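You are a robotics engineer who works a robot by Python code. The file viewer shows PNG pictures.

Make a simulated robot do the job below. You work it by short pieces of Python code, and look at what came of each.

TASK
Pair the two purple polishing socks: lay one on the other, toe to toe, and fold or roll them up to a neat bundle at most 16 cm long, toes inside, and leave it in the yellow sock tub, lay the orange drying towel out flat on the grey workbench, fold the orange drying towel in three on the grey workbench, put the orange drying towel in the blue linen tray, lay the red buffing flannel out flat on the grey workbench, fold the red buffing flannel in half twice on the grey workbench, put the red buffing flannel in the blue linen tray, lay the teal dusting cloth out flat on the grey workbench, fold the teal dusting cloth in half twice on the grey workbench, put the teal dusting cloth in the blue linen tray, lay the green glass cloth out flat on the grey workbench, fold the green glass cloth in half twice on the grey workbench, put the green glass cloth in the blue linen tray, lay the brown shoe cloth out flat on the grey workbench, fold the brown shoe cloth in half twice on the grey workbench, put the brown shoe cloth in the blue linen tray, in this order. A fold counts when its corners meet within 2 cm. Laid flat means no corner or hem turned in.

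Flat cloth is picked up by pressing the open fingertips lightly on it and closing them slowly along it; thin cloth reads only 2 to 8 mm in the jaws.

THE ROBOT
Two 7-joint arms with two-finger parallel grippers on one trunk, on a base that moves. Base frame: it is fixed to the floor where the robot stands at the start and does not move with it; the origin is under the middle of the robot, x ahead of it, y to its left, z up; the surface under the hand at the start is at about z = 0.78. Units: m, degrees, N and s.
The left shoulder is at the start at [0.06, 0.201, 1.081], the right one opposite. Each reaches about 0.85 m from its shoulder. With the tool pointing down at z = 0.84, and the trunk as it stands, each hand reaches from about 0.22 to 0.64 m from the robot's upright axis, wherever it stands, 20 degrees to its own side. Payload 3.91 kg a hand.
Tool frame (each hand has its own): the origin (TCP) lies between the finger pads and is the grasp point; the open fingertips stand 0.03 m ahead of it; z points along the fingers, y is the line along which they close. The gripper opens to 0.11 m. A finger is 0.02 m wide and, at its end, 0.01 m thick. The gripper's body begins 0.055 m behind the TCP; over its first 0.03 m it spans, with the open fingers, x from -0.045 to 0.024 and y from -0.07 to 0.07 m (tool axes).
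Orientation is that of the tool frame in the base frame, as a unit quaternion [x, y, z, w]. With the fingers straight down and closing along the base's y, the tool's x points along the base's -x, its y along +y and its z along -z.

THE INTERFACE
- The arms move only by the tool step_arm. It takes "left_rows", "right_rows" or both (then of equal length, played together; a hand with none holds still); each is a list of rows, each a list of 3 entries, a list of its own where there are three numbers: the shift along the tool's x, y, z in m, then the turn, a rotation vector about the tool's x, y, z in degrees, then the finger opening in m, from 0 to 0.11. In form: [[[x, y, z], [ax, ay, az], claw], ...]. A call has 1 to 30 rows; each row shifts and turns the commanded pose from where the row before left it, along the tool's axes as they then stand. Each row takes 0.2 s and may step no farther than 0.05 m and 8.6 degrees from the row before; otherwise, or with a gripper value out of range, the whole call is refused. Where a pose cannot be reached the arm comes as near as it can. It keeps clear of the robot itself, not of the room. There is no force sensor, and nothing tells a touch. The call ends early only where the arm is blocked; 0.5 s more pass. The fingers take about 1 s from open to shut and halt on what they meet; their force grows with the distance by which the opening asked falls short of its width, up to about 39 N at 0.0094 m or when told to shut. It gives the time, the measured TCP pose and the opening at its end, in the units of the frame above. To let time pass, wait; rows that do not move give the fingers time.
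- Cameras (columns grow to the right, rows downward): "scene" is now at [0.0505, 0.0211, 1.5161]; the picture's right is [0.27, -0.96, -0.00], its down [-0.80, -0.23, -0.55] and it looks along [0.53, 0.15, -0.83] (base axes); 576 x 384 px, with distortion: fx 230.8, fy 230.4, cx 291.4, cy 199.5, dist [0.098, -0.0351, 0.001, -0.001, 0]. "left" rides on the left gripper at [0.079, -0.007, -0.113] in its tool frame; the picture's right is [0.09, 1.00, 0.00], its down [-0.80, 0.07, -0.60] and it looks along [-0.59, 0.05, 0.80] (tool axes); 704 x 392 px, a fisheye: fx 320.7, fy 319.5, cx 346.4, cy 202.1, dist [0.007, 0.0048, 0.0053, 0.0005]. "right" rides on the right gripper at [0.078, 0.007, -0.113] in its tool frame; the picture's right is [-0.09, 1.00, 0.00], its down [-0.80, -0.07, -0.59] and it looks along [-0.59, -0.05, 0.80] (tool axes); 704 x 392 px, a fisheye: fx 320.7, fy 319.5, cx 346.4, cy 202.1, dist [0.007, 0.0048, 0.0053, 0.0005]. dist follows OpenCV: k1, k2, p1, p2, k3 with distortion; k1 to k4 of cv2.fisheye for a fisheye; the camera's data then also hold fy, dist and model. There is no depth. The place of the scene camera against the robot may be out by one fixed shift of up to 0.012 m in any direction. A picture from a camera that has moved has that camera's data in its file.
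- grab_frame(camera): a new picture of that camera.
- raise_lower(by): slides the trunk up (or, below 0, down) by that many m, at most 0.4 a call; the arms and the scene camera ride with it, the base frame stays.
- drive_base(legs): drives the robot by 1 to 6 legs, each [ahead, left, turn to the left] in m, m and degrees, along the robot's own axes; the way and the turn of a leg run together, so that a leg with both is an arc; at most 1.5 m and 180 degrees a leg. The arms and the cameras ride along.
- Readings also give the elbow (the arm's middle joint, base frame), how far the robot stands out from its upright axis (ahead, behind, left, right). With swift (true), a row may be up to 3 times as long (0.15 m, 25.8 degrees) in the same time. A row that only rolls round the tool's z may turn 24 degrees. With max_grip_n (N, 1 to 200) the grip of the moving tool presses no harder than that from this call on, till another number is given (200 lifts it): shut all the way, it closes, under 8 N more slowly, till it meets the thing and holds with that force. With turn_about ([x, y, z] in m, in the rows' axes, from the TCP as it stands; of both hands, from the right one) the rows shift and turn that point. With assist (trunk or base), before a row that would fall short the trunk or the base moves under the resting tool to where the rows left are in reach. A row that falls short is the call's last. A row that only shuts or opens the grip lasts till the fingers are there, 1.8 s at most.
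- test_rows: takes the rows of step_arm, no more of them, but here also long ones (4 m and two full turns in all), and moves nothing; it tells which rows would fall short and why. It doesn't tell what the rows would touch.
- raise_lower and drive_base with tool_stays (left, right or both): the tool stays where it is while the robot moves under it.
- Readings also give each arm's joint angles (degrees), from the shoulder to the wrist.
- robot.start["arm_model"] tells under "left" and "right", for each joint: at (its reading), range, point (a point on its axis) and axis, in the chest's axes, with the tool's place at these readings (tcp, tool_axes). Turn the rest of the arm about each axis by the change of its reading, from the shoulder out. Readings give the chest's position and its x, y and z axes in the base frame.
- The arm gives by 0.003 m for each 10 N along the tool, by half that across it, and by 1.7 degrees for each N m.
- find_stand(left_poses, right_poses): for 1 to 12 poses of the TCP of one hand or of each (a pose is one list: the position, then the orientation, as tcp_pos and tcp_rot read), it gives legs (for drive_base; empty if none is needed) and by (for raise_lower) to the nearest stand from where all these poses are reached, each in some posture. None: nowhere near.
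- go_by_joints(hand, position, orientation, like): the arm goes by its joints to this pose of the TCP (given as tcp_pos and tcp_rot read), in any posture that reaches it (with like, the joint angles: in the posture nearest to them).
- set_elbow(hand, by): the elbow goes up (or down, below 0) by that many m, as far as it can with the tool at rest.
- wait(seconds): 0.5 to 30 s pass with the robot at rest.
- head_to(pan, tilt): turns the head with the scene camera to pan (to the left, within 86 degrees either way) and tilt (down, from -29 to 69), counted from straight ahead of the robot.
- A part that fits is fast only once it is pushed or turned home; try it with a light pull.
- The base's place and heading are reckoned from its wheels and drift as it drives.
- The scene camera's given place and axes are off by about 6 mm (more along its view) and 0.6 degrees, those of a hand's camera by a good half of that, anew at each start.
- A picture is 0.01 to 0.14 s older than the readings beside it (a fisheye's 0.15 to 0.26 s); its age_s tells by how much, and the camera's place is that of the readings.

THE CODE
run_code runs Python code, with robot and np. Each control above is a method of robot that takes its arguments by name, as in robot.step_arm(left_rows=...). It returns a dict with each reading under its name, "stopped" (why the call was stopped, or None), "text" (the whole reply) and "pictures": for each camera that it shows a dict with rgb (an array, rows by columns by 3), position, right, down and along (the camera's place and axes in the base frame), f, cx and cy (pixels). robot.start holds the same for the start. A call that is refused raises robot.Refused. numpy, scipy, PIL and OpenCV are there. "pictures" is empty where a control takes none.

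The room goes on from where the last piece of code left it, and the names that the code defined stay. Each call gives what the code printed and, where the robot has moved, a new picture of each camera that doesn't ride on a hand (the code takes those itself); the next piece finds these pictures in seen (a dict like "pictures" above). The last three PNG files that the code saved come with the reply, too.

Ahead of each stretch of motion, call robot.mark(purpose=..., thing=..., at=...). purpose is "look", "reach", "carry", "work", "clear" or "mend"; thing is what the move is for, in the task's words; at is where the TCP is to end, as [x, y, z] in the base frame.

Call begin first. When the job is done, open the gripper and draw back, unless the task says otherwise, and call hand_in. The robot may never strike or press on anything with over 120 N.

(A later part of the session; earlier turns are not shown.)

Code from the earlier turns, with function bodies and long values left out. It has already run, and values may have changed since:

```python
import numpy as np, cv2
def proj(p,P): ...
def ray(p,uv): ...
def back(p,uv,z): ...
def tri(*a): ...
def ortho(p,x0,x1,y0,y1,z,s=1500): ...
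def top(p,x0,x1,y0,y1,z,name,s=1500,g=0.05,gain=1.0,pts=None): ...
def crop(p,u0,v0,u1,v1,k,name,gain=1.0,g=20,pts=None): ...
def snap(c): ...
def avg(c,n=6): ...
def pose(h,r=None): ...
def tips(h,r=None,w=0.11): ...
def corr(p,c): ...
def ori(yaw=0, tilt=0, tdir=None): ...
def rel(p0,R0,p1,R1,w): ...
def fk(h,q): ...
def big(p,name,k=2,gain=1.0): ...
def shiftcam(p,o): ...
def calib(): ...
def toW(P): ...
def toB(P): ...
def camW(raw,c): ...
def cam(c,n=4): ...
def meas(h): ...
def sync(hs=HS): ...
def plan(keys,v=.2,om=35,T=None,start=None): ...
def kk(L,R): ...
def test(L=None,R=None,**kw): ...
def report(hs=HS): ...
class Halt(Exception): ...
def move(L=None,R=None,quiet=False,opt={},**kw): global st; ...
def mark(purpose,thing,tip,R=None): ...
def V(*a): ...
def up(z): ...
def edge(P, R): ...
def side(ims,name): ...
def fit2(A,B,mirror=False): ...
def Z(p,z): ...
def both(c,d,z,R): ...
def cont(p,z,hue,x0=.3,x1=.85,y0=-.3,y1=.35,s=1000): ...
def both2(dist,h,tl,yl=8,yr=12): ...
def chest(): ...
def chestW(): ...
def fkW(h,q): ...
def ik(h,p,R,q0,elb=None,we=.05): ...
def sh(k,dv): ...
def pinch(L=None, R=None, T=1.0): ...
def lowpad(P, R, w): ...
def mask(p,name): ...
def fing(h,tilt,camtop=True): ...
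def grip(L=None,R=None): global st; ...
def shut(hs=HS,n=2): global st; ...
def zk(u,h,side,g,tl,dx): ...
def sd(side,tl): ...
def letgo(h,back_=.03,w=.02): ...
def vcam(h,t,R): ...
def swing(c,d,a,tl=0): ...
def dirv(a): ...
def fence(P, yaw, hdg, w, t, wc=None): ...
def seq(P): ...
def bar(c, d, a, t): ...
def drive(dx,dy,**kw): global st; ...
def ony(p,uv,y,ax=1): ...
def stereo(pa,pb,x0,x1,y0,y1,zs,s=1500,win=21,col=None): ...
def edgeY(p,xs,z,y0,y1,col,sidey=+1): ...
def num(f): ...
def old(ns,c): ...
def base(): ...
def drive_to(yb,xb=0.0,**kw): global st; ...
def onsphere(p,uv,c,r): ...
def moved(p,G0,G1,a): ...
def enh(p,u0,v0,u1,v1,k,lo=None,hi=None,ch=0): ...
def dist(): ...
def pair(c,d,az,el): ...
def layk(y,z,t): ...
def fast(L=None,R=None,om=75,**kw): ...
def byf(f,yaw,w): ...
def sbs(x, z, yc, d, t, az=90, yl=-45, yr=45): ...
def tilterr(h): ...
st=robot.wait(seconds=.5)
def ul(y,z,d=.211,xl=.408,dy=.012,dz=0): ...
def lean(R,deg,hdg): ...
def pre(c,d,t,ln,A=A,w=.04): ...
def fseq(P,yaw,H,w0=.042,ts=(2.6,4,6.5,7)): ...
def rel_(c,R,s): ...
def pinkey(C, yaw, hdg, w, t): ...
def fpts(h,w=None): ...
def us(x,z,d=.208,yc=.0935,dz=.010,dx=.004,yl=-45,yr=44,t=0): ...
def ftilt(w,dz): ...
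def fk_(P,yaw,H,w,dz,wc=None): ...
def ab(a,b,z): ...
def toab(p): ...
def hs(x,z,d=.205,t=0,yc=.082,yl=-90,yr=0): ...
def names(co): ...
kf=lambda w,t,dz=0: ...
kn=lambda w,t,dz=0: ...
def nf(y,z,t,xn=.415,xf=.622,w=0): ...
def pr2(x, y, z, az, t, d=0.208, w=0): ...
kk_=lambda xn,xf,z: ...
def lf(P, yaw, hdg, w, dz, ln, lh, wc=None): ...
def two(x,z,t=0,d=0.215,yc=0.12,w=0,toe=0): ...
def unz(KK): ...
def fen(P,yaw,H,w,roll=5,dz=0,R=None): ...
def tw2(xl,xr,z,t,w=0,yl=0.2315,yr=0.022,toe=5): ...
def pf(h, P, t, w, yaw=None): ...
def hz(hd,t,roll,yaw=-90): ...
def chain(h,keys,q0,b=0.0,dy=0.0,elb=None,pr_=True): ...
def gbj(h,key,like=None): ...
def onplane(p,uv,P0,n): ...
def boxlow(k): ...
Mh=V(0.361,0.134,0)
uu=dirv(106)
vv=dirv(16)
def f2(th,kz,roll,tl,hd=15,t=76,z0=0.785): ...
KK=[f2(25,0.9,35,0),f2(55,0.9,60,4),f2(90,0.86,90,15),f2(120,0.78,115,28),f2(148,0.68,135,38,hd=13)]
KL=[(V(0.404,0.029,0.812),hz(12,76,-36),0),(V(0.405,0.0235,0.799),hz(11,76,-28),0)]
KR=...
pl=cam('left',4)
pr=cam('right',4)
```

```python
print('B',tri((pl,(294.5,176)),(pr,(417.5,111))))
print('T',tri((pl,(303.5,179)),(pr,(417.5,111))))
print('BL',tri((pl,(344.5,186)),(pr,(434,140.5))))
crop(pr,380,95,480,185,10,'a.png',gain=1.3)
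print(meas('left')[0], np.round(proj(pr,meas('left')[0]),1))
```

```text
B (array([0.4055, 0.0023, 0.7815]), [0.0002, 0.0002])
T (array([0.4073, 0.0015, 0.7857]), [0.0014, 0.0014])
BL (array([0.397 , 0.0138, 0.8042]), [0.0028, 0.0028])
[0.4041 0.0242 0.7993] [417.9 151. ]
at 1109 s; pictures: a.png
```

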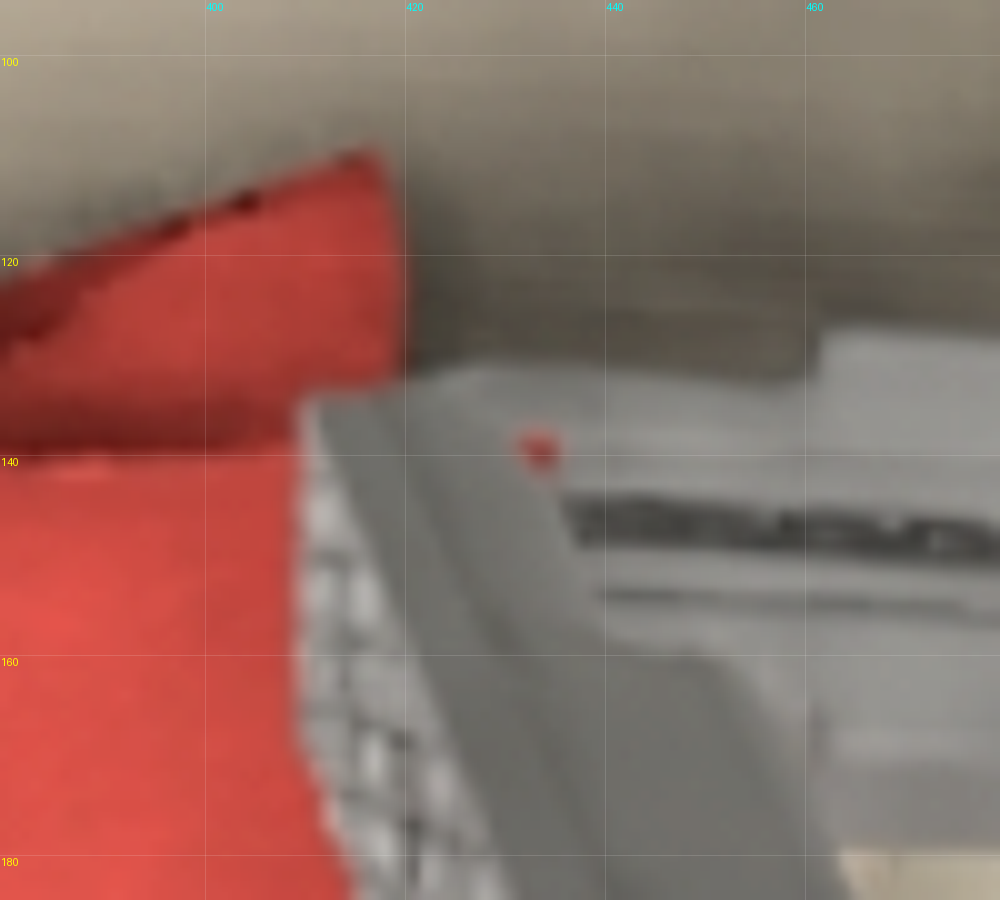

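```python
k=(V(0.4125,0.0125,0.7985),hz(9,76,-27),0); print(boxlow(k))
mark('work','red buffing flannel',k[0],k[1])
move([k],[(V(0.458,-0.02,0.84),ori(100,12,105),0.09)],v=0.03)
pl=cam('left',4); crop(pl,260,0,500,220,4,'a.png',gain=1.6)
pr=cam('right',4); crop(pr,230,95,480,245,5,'b.png',gain=1.3)
```

```text
(np.float64(0.332), np.float64(0.748))
t 1110.2 rows 4
left tip [0.4115 0.012  0.7986] err mm [-1.  -0.5  0.1] deg 0.1 w 0.0022 q [-53.1, 97.0, -9.5, 70.8, 70.6, -66.8, -91.3] elb [0.1  0.11 1.13]
right tip [ 0.4591 -0.0204  0.8393] err mm [ 1.1 -0.4 -0.7] deg 0.4 w 0.0897 q [20.0, 66.2, 37.0, 59.2, -45.6, 70.3, -81.2] elb [ 0.19 -0.18  1.17]
at 1110 s; pictures: scene, a.png, b.png
```

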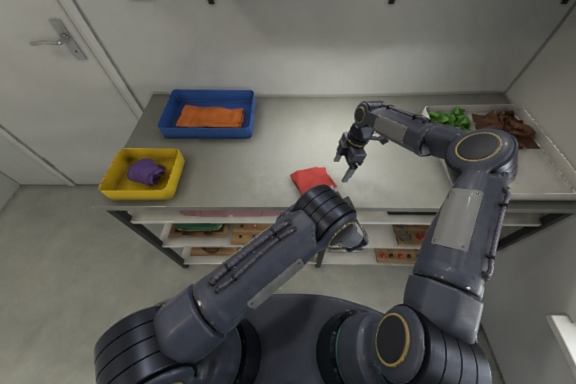

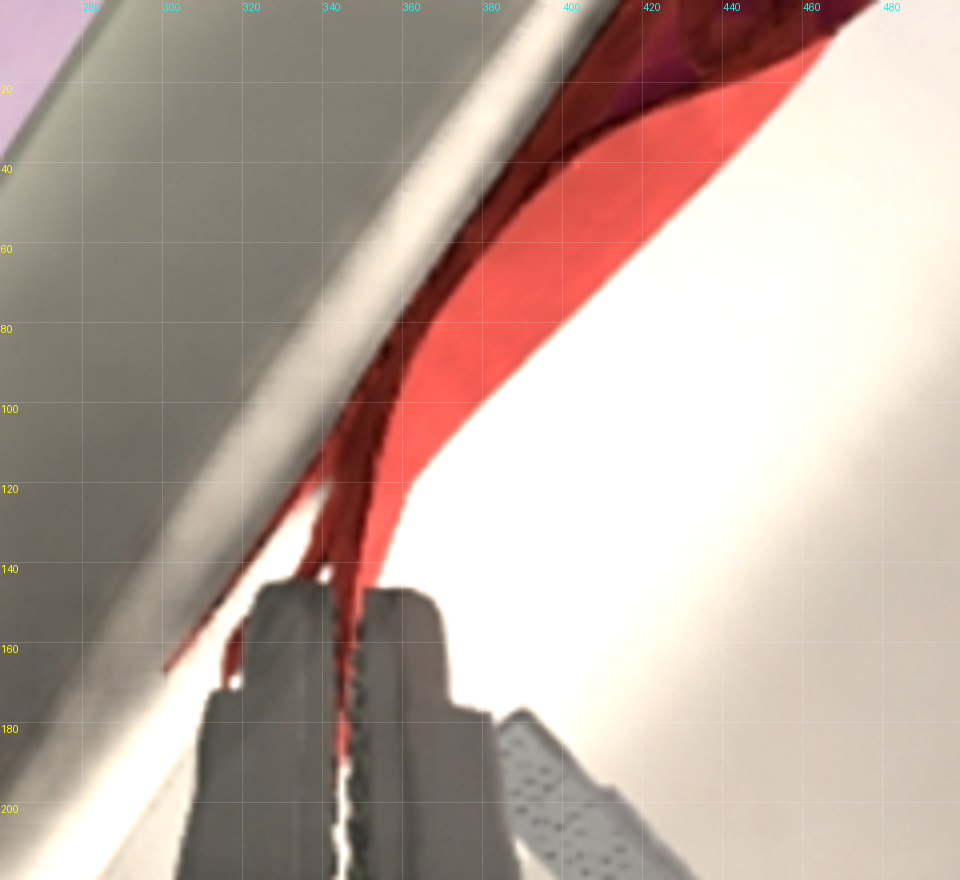

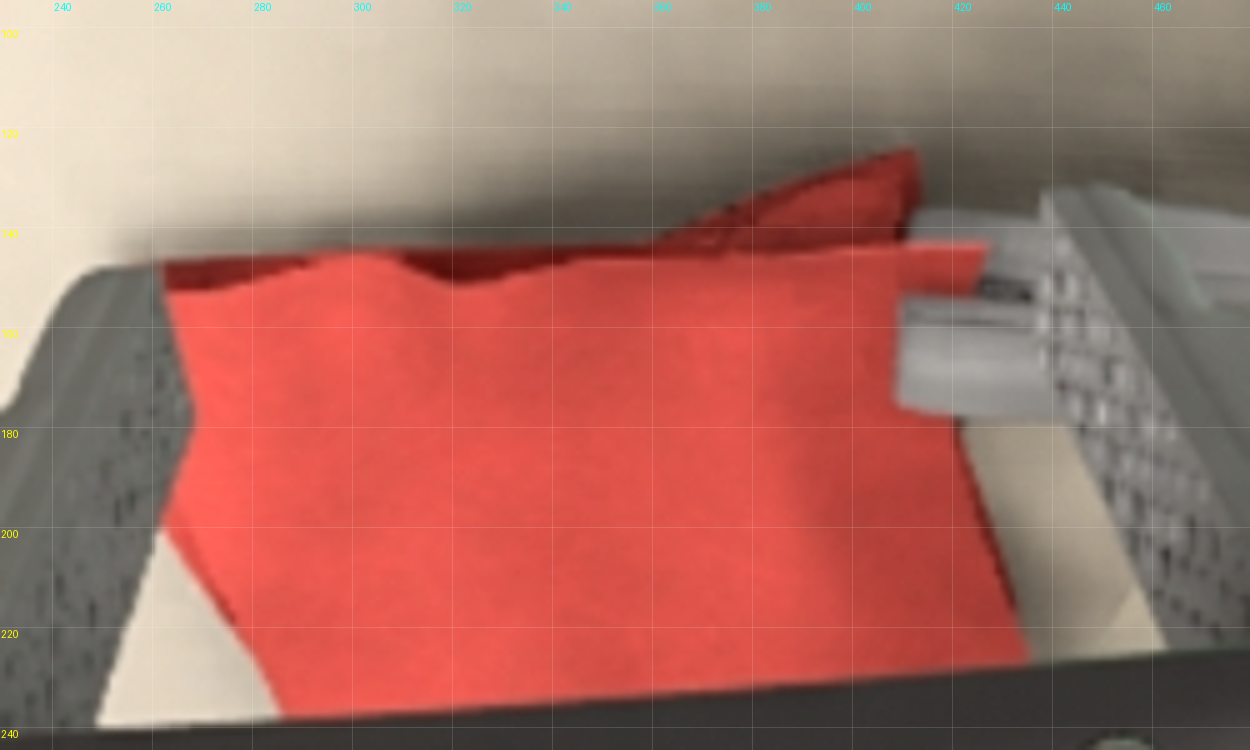

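```python
print('B',tri((pl,(300.5,168)),(pr,(412,124.5))), 'BL',tri((pl,(345,190)),(pr,(427,143.5))))
Rk=hz(9,76,-27)
KL=[(V(0.4125,0.0105,0.8025),Rk,0.014),(V(0.409,-0.008,0.803),hz(9,76,-20),0.016),(V(0.385,-0.018,0.806),hz(9,76,-20),0.016),(V(0.335,-0.02,0.815),hz(5,76,-25),0.02)]
mark('clear','red buffing flannel',KL[-1][0],KL[-1][1])
if test(KL,None,v=0.06):
    move(KL[:1],None,T=[0.5],quiet=True); move(KL[1:],None,v=0.06)
pl=cam('left',4); big(pl,'a.png',2)
pr=cam('right',4); crop(pr,230,95,480,245,5,'b.png',gain=1.3)
top(pr,0.33,0.56,-0.05,0.22,0.787,'c.png',s=3500,g=0.02,gain=1.3)
```

```text
B (array([ 0.4109, -0.0018,  0.7812]), [0.0009, 0.0009]) BL (array([0.4062, 0.0005, 0.8053]), [0.0026, 0.0026])
test 11 every row is in reach
t 1114.2 rows 10
left tip [ 0.3343 -0.0215  0.8149] err mm [-0.7 -1.5 -0.1] deg 0.1 w 0.0233 q [-61.4, 93.9, -4.9, 79.8, 72.3, -71.8, -89.8] elb [0.06 0.08 1.16]
at 1114 s; pictures: scene, a.png, b.png, c.png
```

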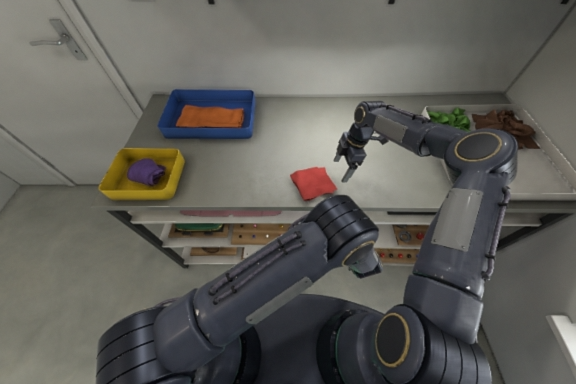

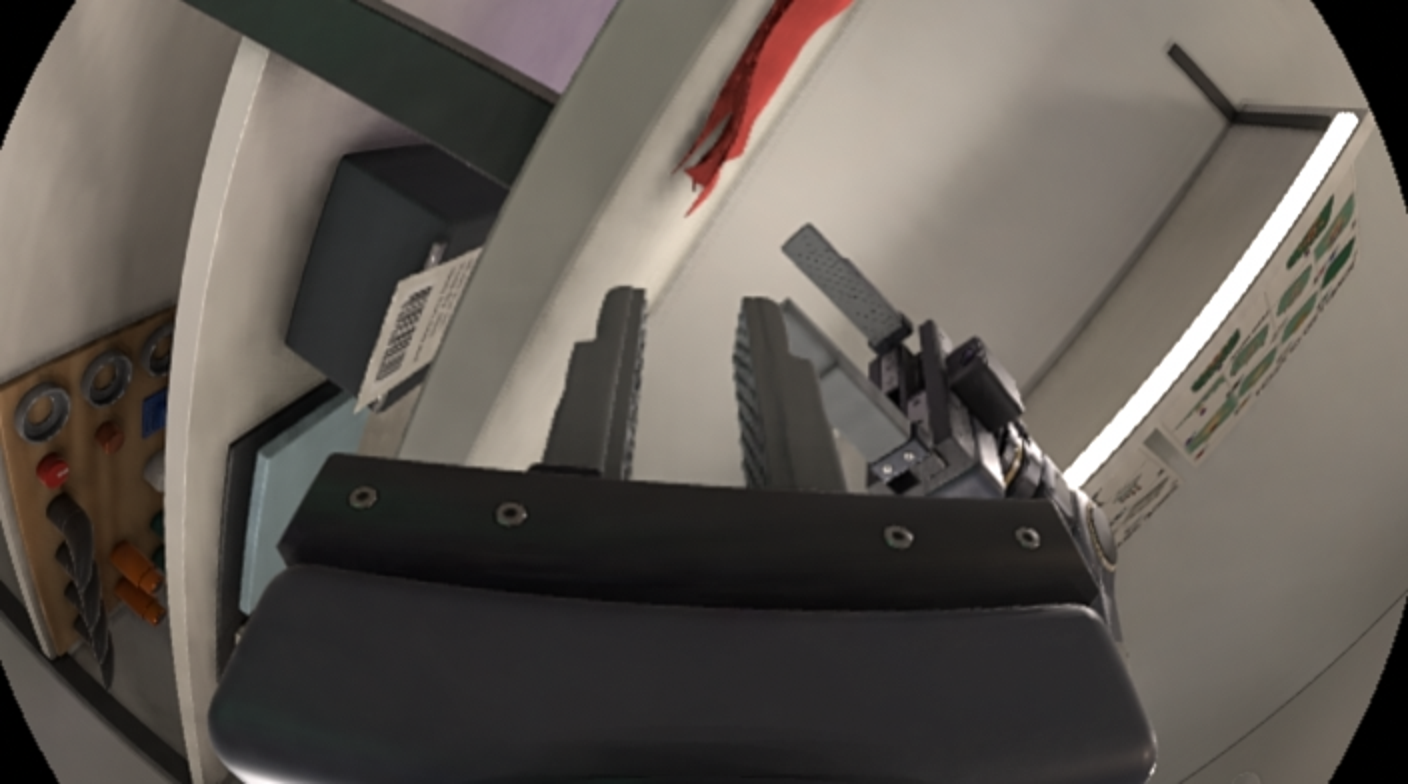

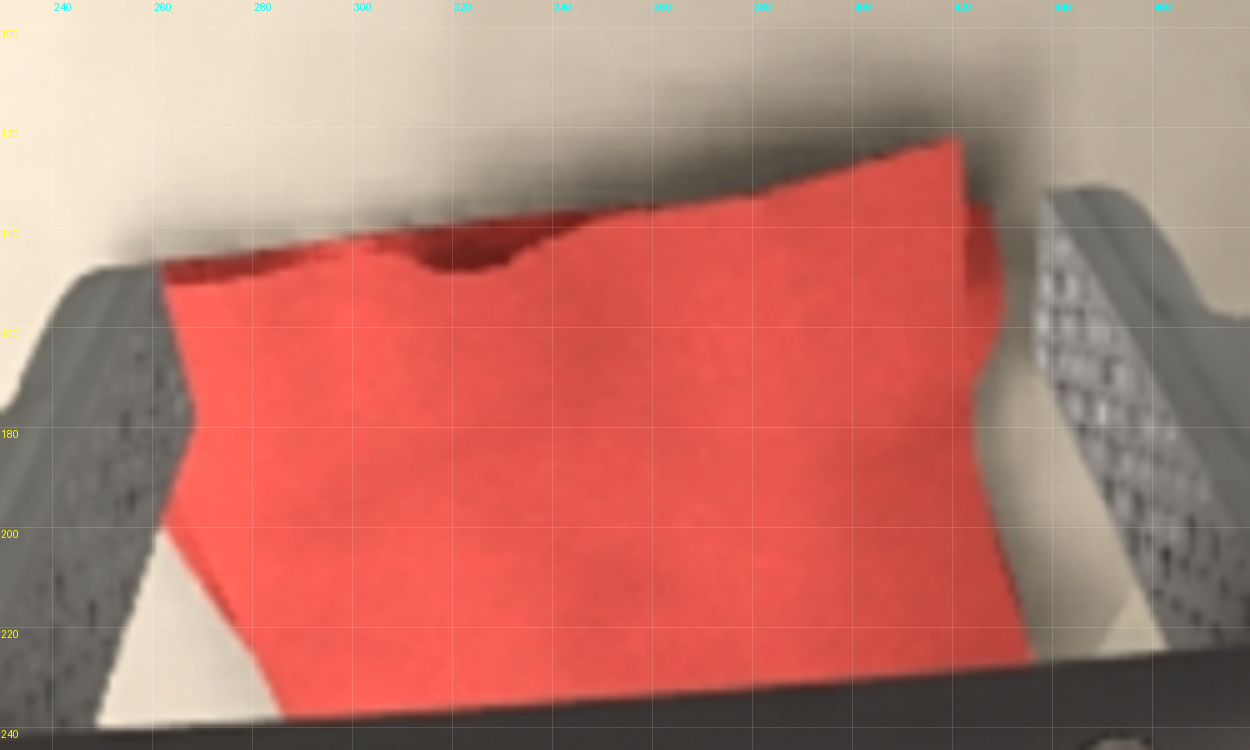

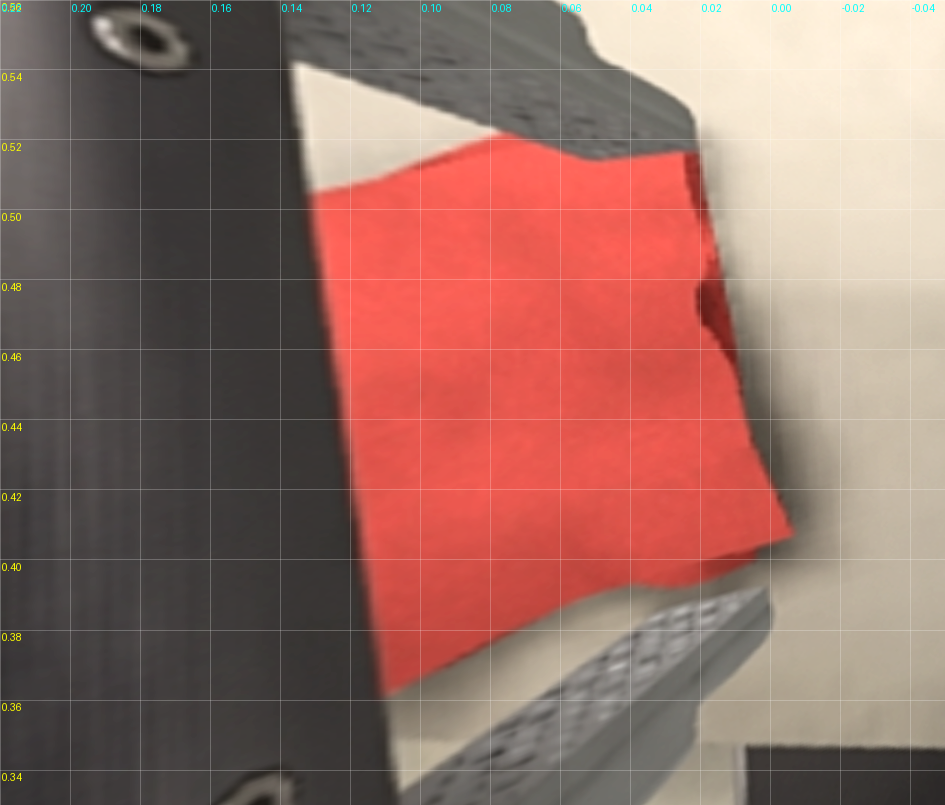

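```python
crop(pl,320,50,390,120,14,'a.png',gain=1.6)
ps=cam('scene',8); top(ps,0.32,0.58,-0.06,0.22,0.787,'b.png',s=3500,g=0.02,gain=1.2)
print('BL',tri((pl,(342.5,108.5)),(pr,(421.5,122))))
print('TL',tri((pl,(343,85)),(pr,(427.5,135.5))))
for uv in [(337,86),(347,95)]: print(onplane(pl,uv,V(0.411,0,0),V(1,0,0)))
```

```text
BL (array([ 0.4098, -0.0123,  0.7944]), [0.0005, 0.0005])
TL (array([0.3995, 0.0041, 0.7865]), [0.0003, 0.0003])
[ 0.411  -0.0009  0.7817]
[ 0.411  -0.0026  0.7915]
at 1114 s; pictures: a.png, b.png
```

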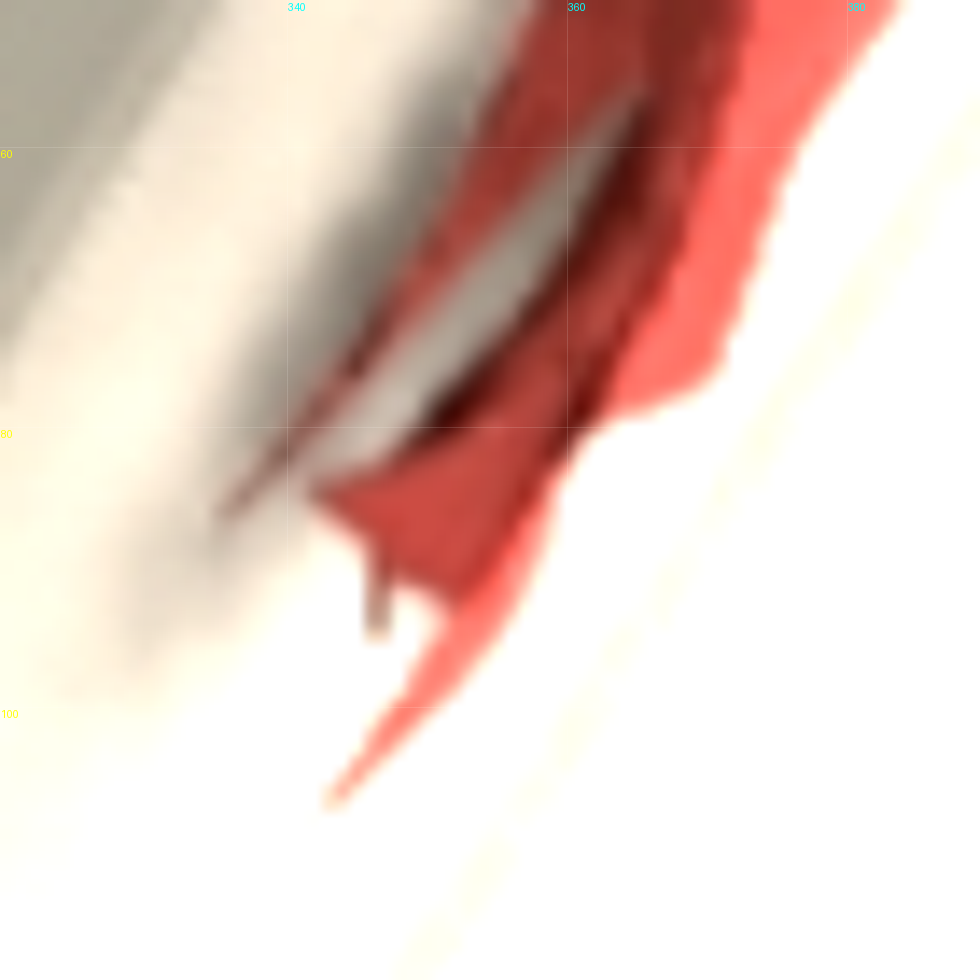

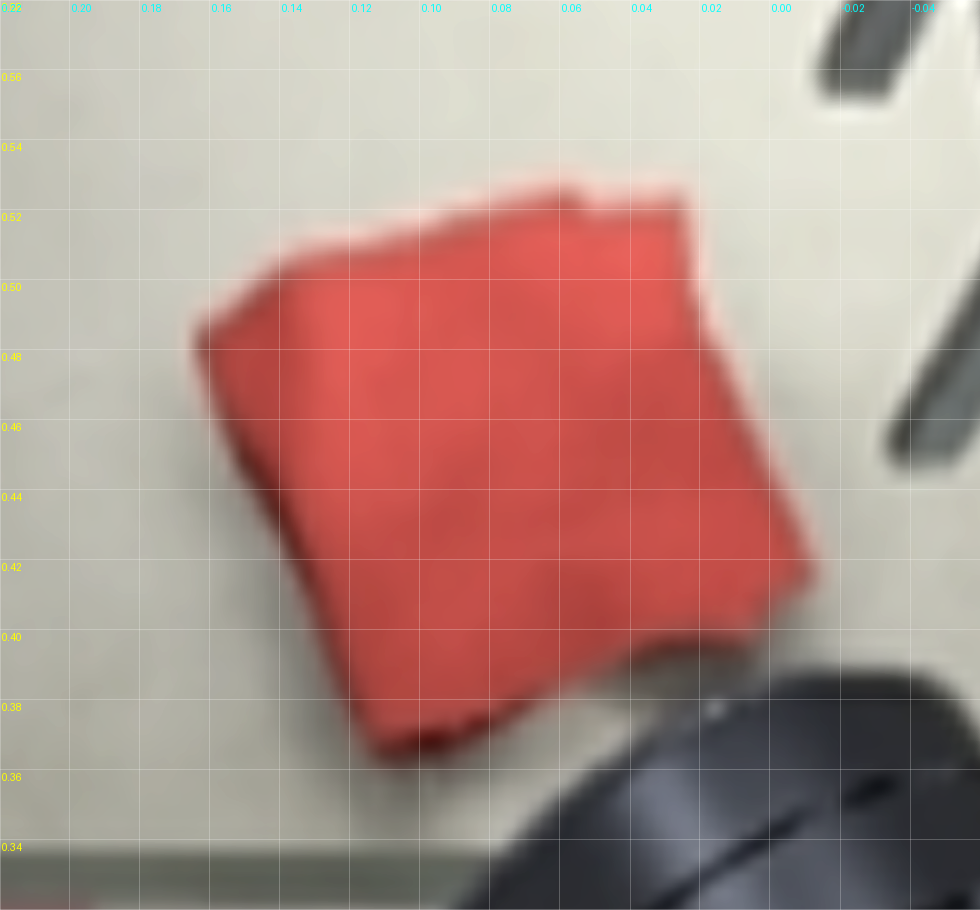

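```python
qL=st['left_joint angles']
ks=[(V(0.27,0.06,0.80),hz(0,78,-12)),(V(0.26,0.14,0.78),hz(0,82,0)),(V(0.339,0.14,0.782),hz(0,82,0)),(V(0.37,0.17,0.88),hz(0,72,0))]
q=chain('left',ks,qL)[-1]
print('after base move')
ks=[(V(0.545,0.25,0.88),hz(0,72,0)),(V(0.68,0.36,0.93),hz(0,62,0)),(V(0.80,0.44,0.915),hz(0,55,0)),(V(0.825,0.44,0.87),hz(0,48,0)),(V(0.812,0.44,0.835),hz(0,37,0)),(V(0.80,0.44,0.812),hz(0,29,0))]
chain('left',ks,q,b=-0.17,dy=0.08)
for k in ks: print((k[0]+k[1].apply([0,0.07,-0.085])).round(3),(k[0]+k[1].apply([0,-0.07,-0.085])).round(3))
```

```text
[0.27 0.06 0.8 ] q [-66.  94.  -7. 103.  66. -78. -80.] e 0.0 elb [0.04 0.07 1.16] wr [0.04 0.06 0.85]
[0.26 0.14 0.78] q [-66. 102. -12. 111.  63. -84. -75.] e 0.0 elb [0.04 0.06 1.11] wr [0.03 0.14 0.81]
[0.339 0.14  0.782] q [-60. 101. -21. 104.  55. -76. -78.] e 0.0 elb [0.07 0.08 1.12] wr [0.11 0.14 0.81]
[0.37 0.17 0.88] q [-58.  75. -28. 118.  42. -59. -83.] e 0.0 elb [0.08 0.14 1.25] wr [0.15 0.17 0.95]
after base move
[0.545 0.25  0.88 ] q [-58.  75. -28. 117.  42. -58. -83.] e 0.0 elb [0.25 0.22 1.25] wr [0.32 0.25 0.95]
[0.68 0.36 0.93] q [-35.  58. -34. 102.  15. -30. -89.] e 0.0 elb [0.31 0.36 1.3 ] wr [0.47 0.36 1.04]
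[0.8   0.44  0.915] q [-13.  63. -23.  69.   5.  -4. -94.] e 0.0 elb [0.37 0.44 1.25] wr [0.61 0.44 1.05]
[0.825 0.44  0.87 ] q [-10.  72. -24.  54.   6.   9. -93.] e 0.0 elb [0.39 0.44 1.2 ] wr [0.65 0.44 1.03]
[0.812 0.44  0.835] q [ -8.  76. -25.  45.   6.  24. -92.] e 0.0 elb [0.4  0.44 1.17] wr [0.67 0.44 1.02]
[0.8   0.44  0.812] q [ -7.  80. -25.  37.   6.  36. -91.] e 0.0 elb [0.4  0.44 1.15] wr [0.69 0.44 1.02]
[0.486 0.25  0.973] [0.443 0.25  0.84 ]
[0.638 0.36  1.032] [0.572 0.36  0.908]
[0.771 0.44  1.021] [0.69  0.44  0.906]
[0.809 0.44  0.979] [0.715 0.44  0.875]
[0.817 0.44  0.945] [0.705 0.44  0.861]
[0.82 0.44 0.92] [0.698 0.44  0.852]
at 1114 s; pictures: none, as the robot has not moved
```

```python
Pp=V(0.461,0.074,0.7808); Pq=V(0.371,0.135,0.7808)
KL=[(V(0.30,0.04,0.81),hz(2,76,-15),0.04),(V(0.275,0.11,0.795),hz(0,77,-4),0.06),(V(0.272,0.135,0.785),hz(0,78,0),0.07)]
KR=[(V(0.46,0.03,0.84),ori(65,6,105),0.06),(Pp+V(0,0,0.03),ori(25,0),0.052),(Pp,ori(21,0),0.052)]
KR2=[(Pq,ori(0,0),0.052)]
if test(KL+KL[-1:],KR+KR2,v=0.12,om=50):
    mark('carry','red buffing flannel',Pq,ori(0,0))
    move(KL,KR,v=0.12,om=50); move(None,KR2,v=0.08)
pl=cam('left',4); big(pl,'a.png',2)
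pr=cam('right',4); big(pr,'b.png',2)
```

```text
test 21 left hand would fall short: row 7, 8, 9, 10, 11, 12, 13 (row 7: the arm would meet the robot's body; short by 0.005 m and 1.0 degrees; the last pose is in reach with the trunk moved by 0.05 m; with assist the robot looks for a place from which the rows are in reach)
at 1114 s; pictures: scene, a.png, b.png
```

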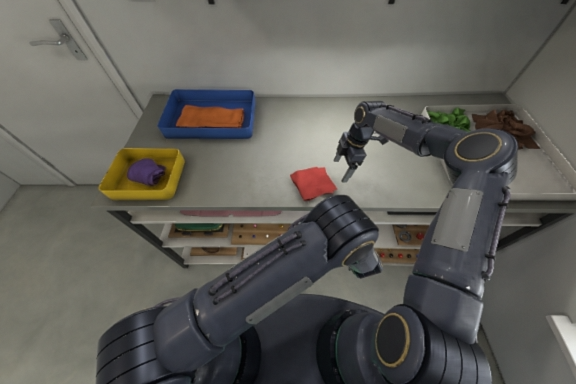

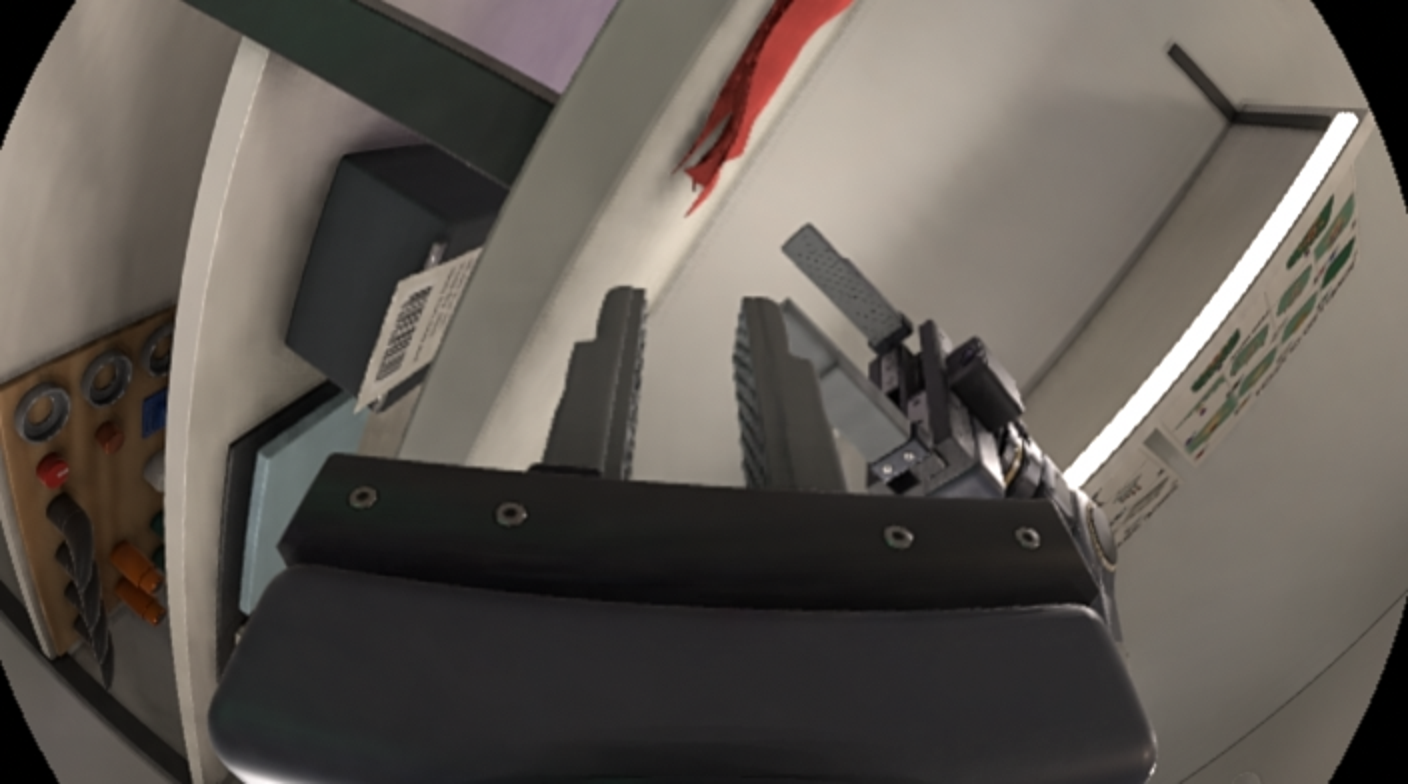

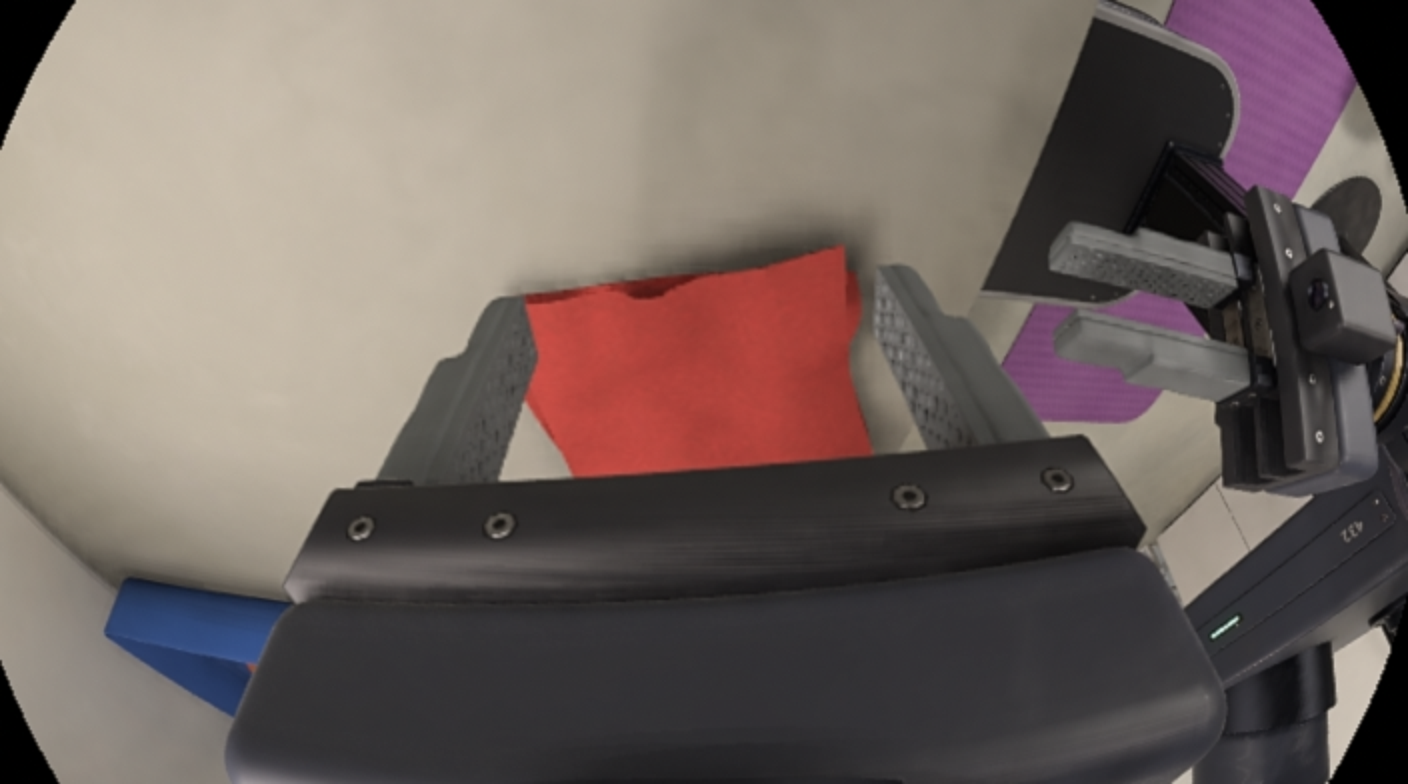

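```python
Pq=V(0.371,0.195,0.7808)
KL=[(V(0.315,0.06,0.81),hz(0,76,-15),0.05),(V(0.312,0.15,0.795),hz(-3,77,-4),0.08),(V(0.318,0.197,0.779),hz(-3,78,0),0.09)]
KR2=[(V(0.43,0.155,0.7808),ori(6,0),0.052),(Pq,ori(-2,0),0.052)]
if test(KL+KL[-1:]*2,KR+KR2,v=0.12,om=50):
    mark('carry','red buffing flannel',Pq,ori(0,0))
    move(KL,KR,v=0.12,om=50); move(None,KR2,v=0.1)
pl=cam('left',4); big(pl,'a.png',2)
pr=cam('right',4); big(pr,'b.png',2)
```

```text
test 25 every row is in reach
t 1118.4 rows 16
left tip [0.3186 0.1968 0.7796] err mm [ 0.6 -0.2  0.6] deg 0.2 w 0.0929 q [-55.9, 100.0, -24.5, 115.4, 44.6, -80.7, -66.9] elb [0.09 0.09 1.12]
right tip [0.4626 0.074  0.7825] err mm [ 1.6 -0.   1.7] deg 0.1 w 0.0522 q [-0.1, 72.8, 17.5, 57.7, -43.3, 60.7, 10.5] elb [ 0.23 -0.07  1.17]
t 1120.8 rows 10
right tip [0.3717 0.1953 0.7837] err mm [0.7 0.3 2.9] deg 0.3 w 0.0522 q [-11.2, 71.9, 19.6, 73.0, -48.5, 55.1, 56.1] elb [ 0.22 -0.01  1.2 ]
at 1121 s; pictures: scene, a.png, b.png
```

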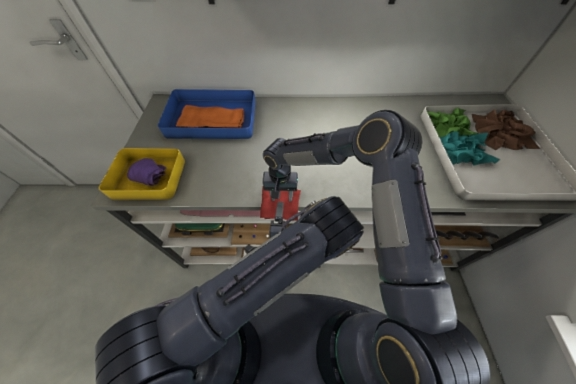

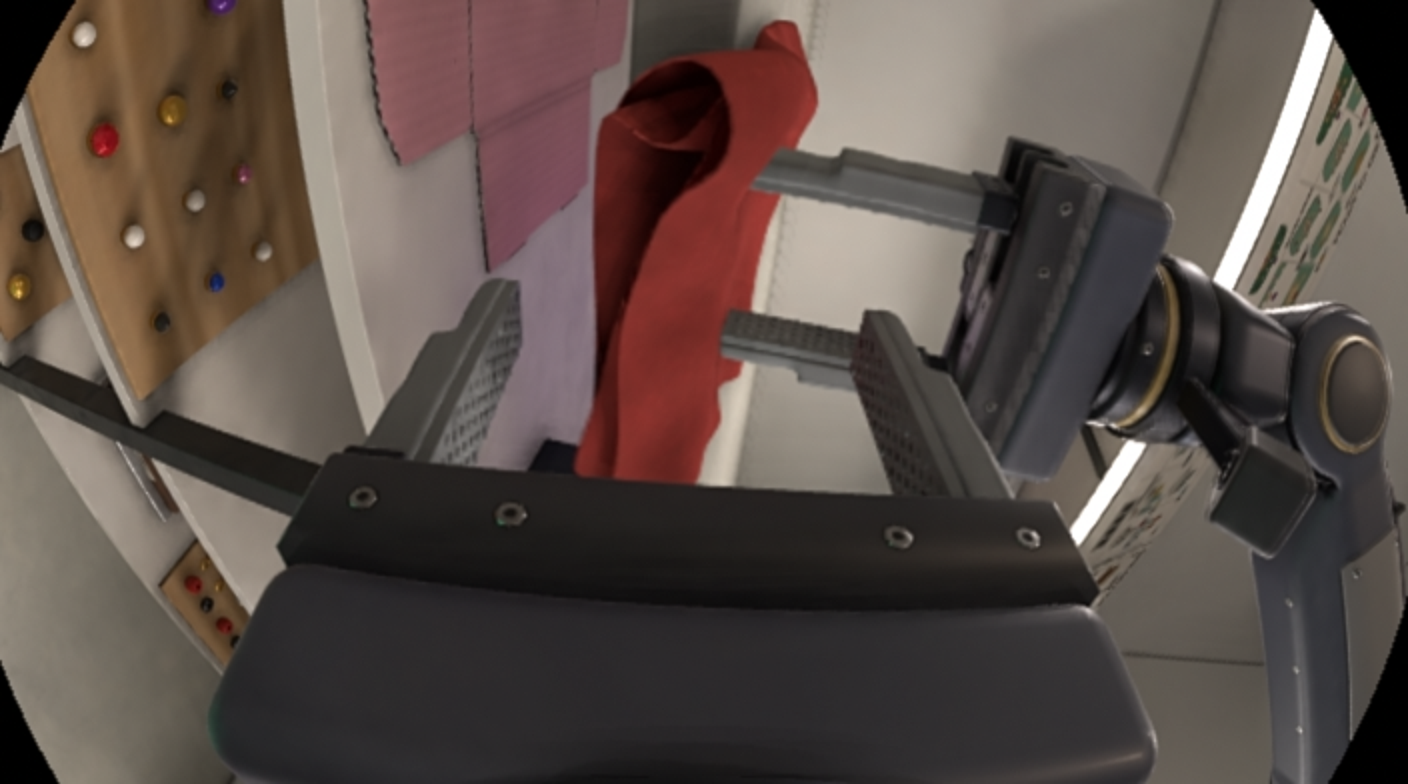

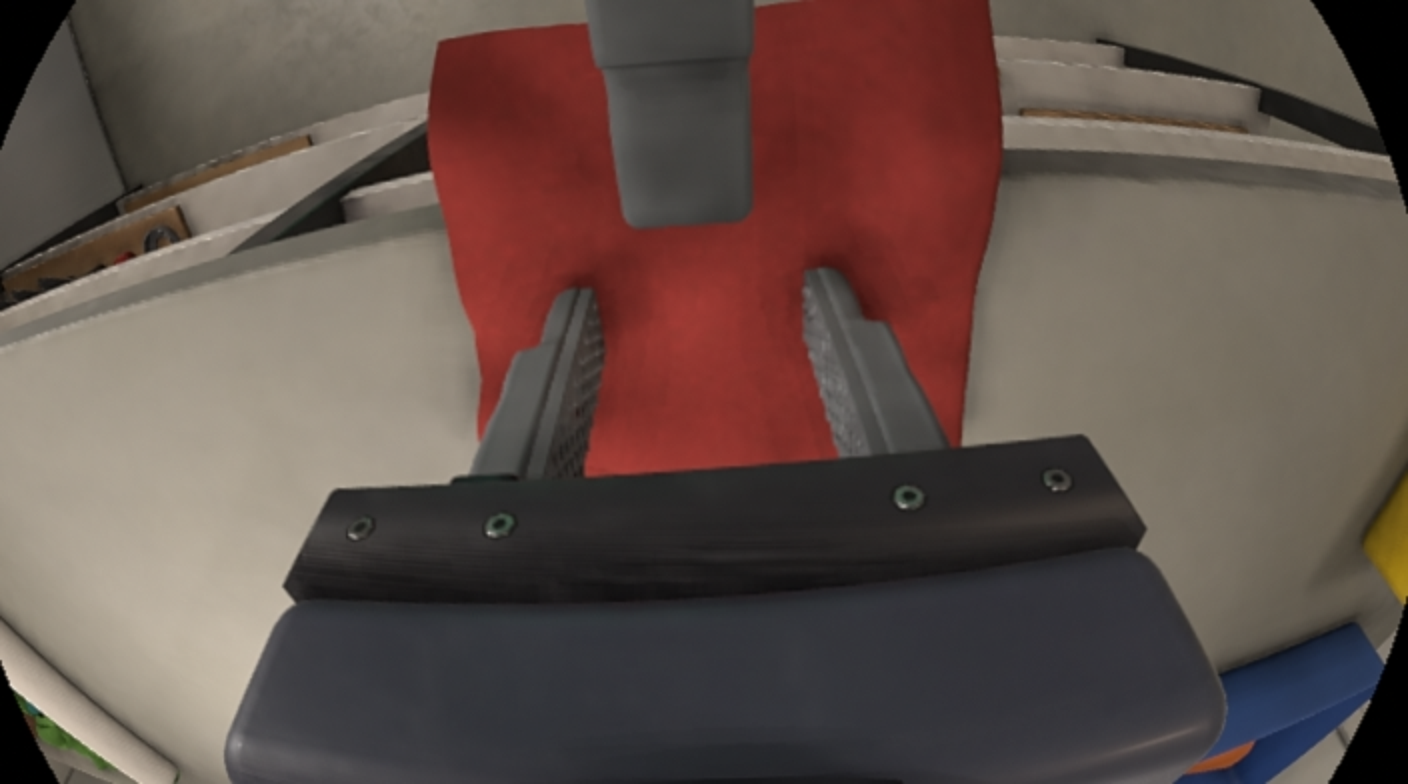

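```python
print([back(pr,uv,0.779).round(4) for uv in [(215,119),(510,88),(600,92)]], back(pr,(220,21),0.77).round(3), back(pr,(500,70),0.80).round(3))
Rk=hz(-3,78,0); Pk=V(0.337,0.194,0.7835)
move([(V(0.335,0.194,0.781),Rk,0.07),(Pk,Rk,0.03),(Pk,Rk,0)],None,T=[0.5,0.6,0.7])
move(None,[(Pq+V(0.002,0,0.025),ori(-2,0),0.052),(V(0.42,0.12,0.86),ori(20,0),0.05),(V(0.42,0.0,0.90),ori(50,0),0.05)],v=0.2)
pl=cam('left',4); big(pl,'a.png',2)
pr=cam('right',4); big(pr,'b.png',2)
```

```text
[array([0.3463, 0.1278, 0.779 ]), array([0.3469, 0.2807, 0.779 ]), array([0.3484, 0.3437, 0.779 ])] [0.298 0.141 0.77 ] [0.332 0.264 0.8  ]
t 1134.2 rows 11
left tip [0.3367 0.1943 0.7843] err mm [-0.3  0.3  0.8] deg 0.4 w 0.0033 q [-55.3, 98.5, -26.4, 113.7, 43.1, -77.6, -68.5] elb [0.1  0.1  1.13]
t 1136.8 rows 11
right tip [ 0.4211 -0.0015  0.9006] err mm [ 1.1 -1.5  0.6] deg 0.3 w 0.0497 q [13.3, 54.3, 33.4, 74.1, -50.3, 70.0, -17.3] elb [ 0.18 -0.16  1.24]
at 1137 s; pictures: scene, a.png, b.png
```

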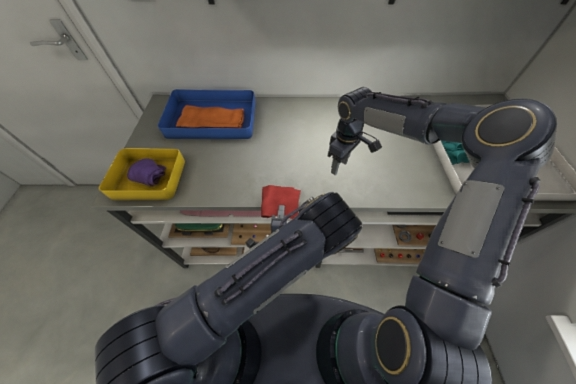

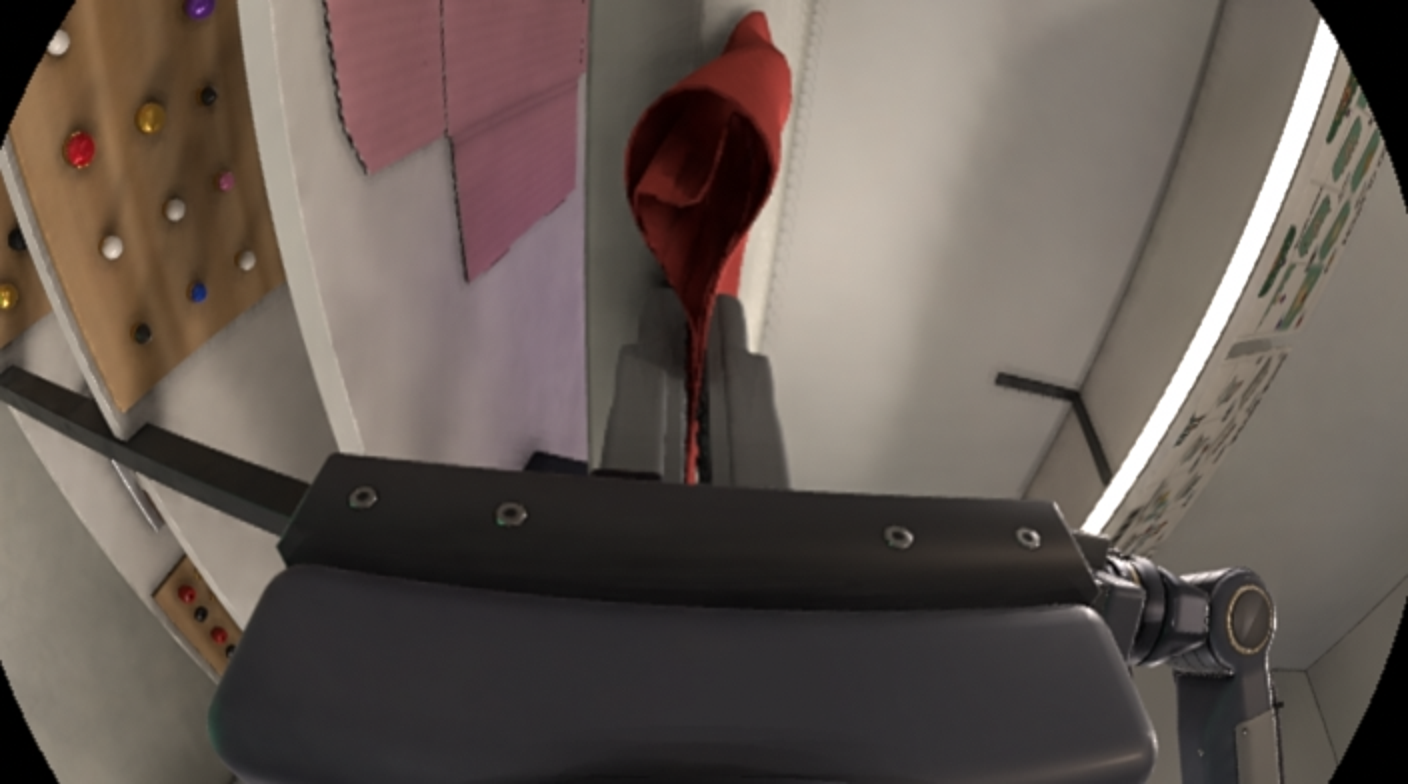

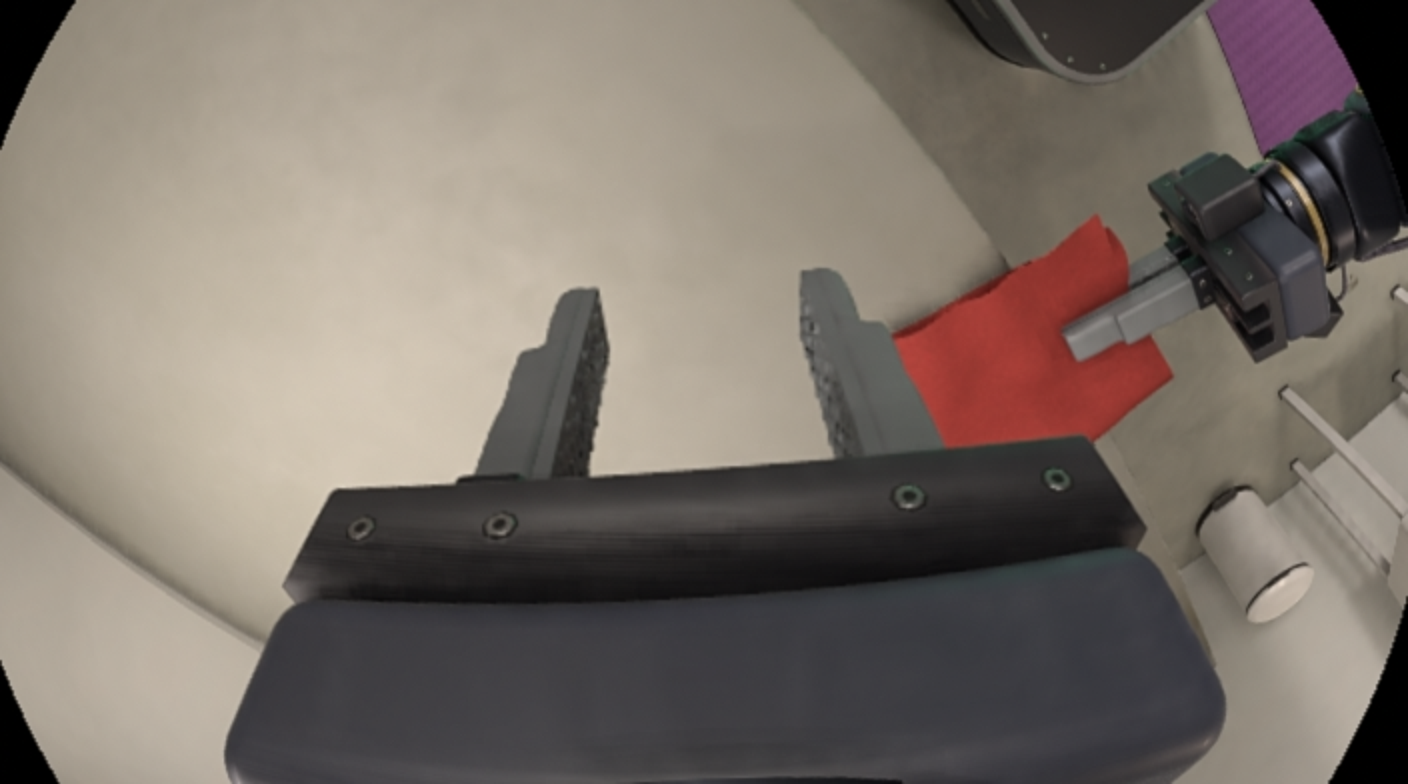

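```python
report()
K=[(V(0.343,0.195,0.81),hz(-3,79,0),0),(V(0.39,0.215,0.875),hz(-2,76,0),0),(V(0.46,0.25,0.92),hz(0,72,0),0)]
if test(K,None,v=0.15):
    mark('carry','red buffing flannel',V(0.80,0.44,0.812),hz(0,30,0))
    move(K,None,v=0.15)
    drive_to(0.25,xb=0.008); sync()
ps=cam('scene',6); big(ps,'a.png',2)
pl=cam('left',4); big(pl,'b.png',2)
pr=cam('right',4); big(pr,'c.png',2)
```

```text
left tip [0.3368 0.1941 0.7842] err mm [-0.2  0.1  0.7] deg 0.5 w 0.0033 q [-55.2, 98.6, -26.4, 113.6, 43.1, -77.7, -68.4] elb [0.1  0.1  1.13]
right tip [ 0.4211 -0.0015  0.9006] err mm [ 1.1 -1.5  0.6] deg 0.3 w 0.0497 q [13.3, 54.3, 33.4, 74.1, -50.3, 70.0, -17.3] elb [ 0.18 -0.16  1.24]
test 8 every row is in reach
t 1138.9 rows 8
left tip [0.4611 0.2531 0.9201] err mm [1.1 3.1 0.1] deg 0.2 w 0.0033 q [-49.3, 70.0, -43.5, 112.4, 19.5, -49.6, -72.9] elb [0.11 0.18 1.27]
stopped None t 1140.8 base [0.0073 0.2457 0.4   ]
left tip [0.6267 0.3299 0.9193] err mm [1.1 3.1 0.1] deg 0.2 w 0.0033 q [-49.4, 69.7, -43.5, 112.3, 19.3, -48.9, -73.0] elb [0.27 0.26 1.27]
right tip [0.5871 0.0794 0.9001] err mm [ 1.  -1.   0.6] deg 0.3 w 0.0497 q [13.2, 54.3, 33.4, 74.1, -50.2, 70.0, -17.1] elb [ 0.34 -0.08  1.24]
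at 1142 s; pictures: scene, a.png, b.png, c.png
```

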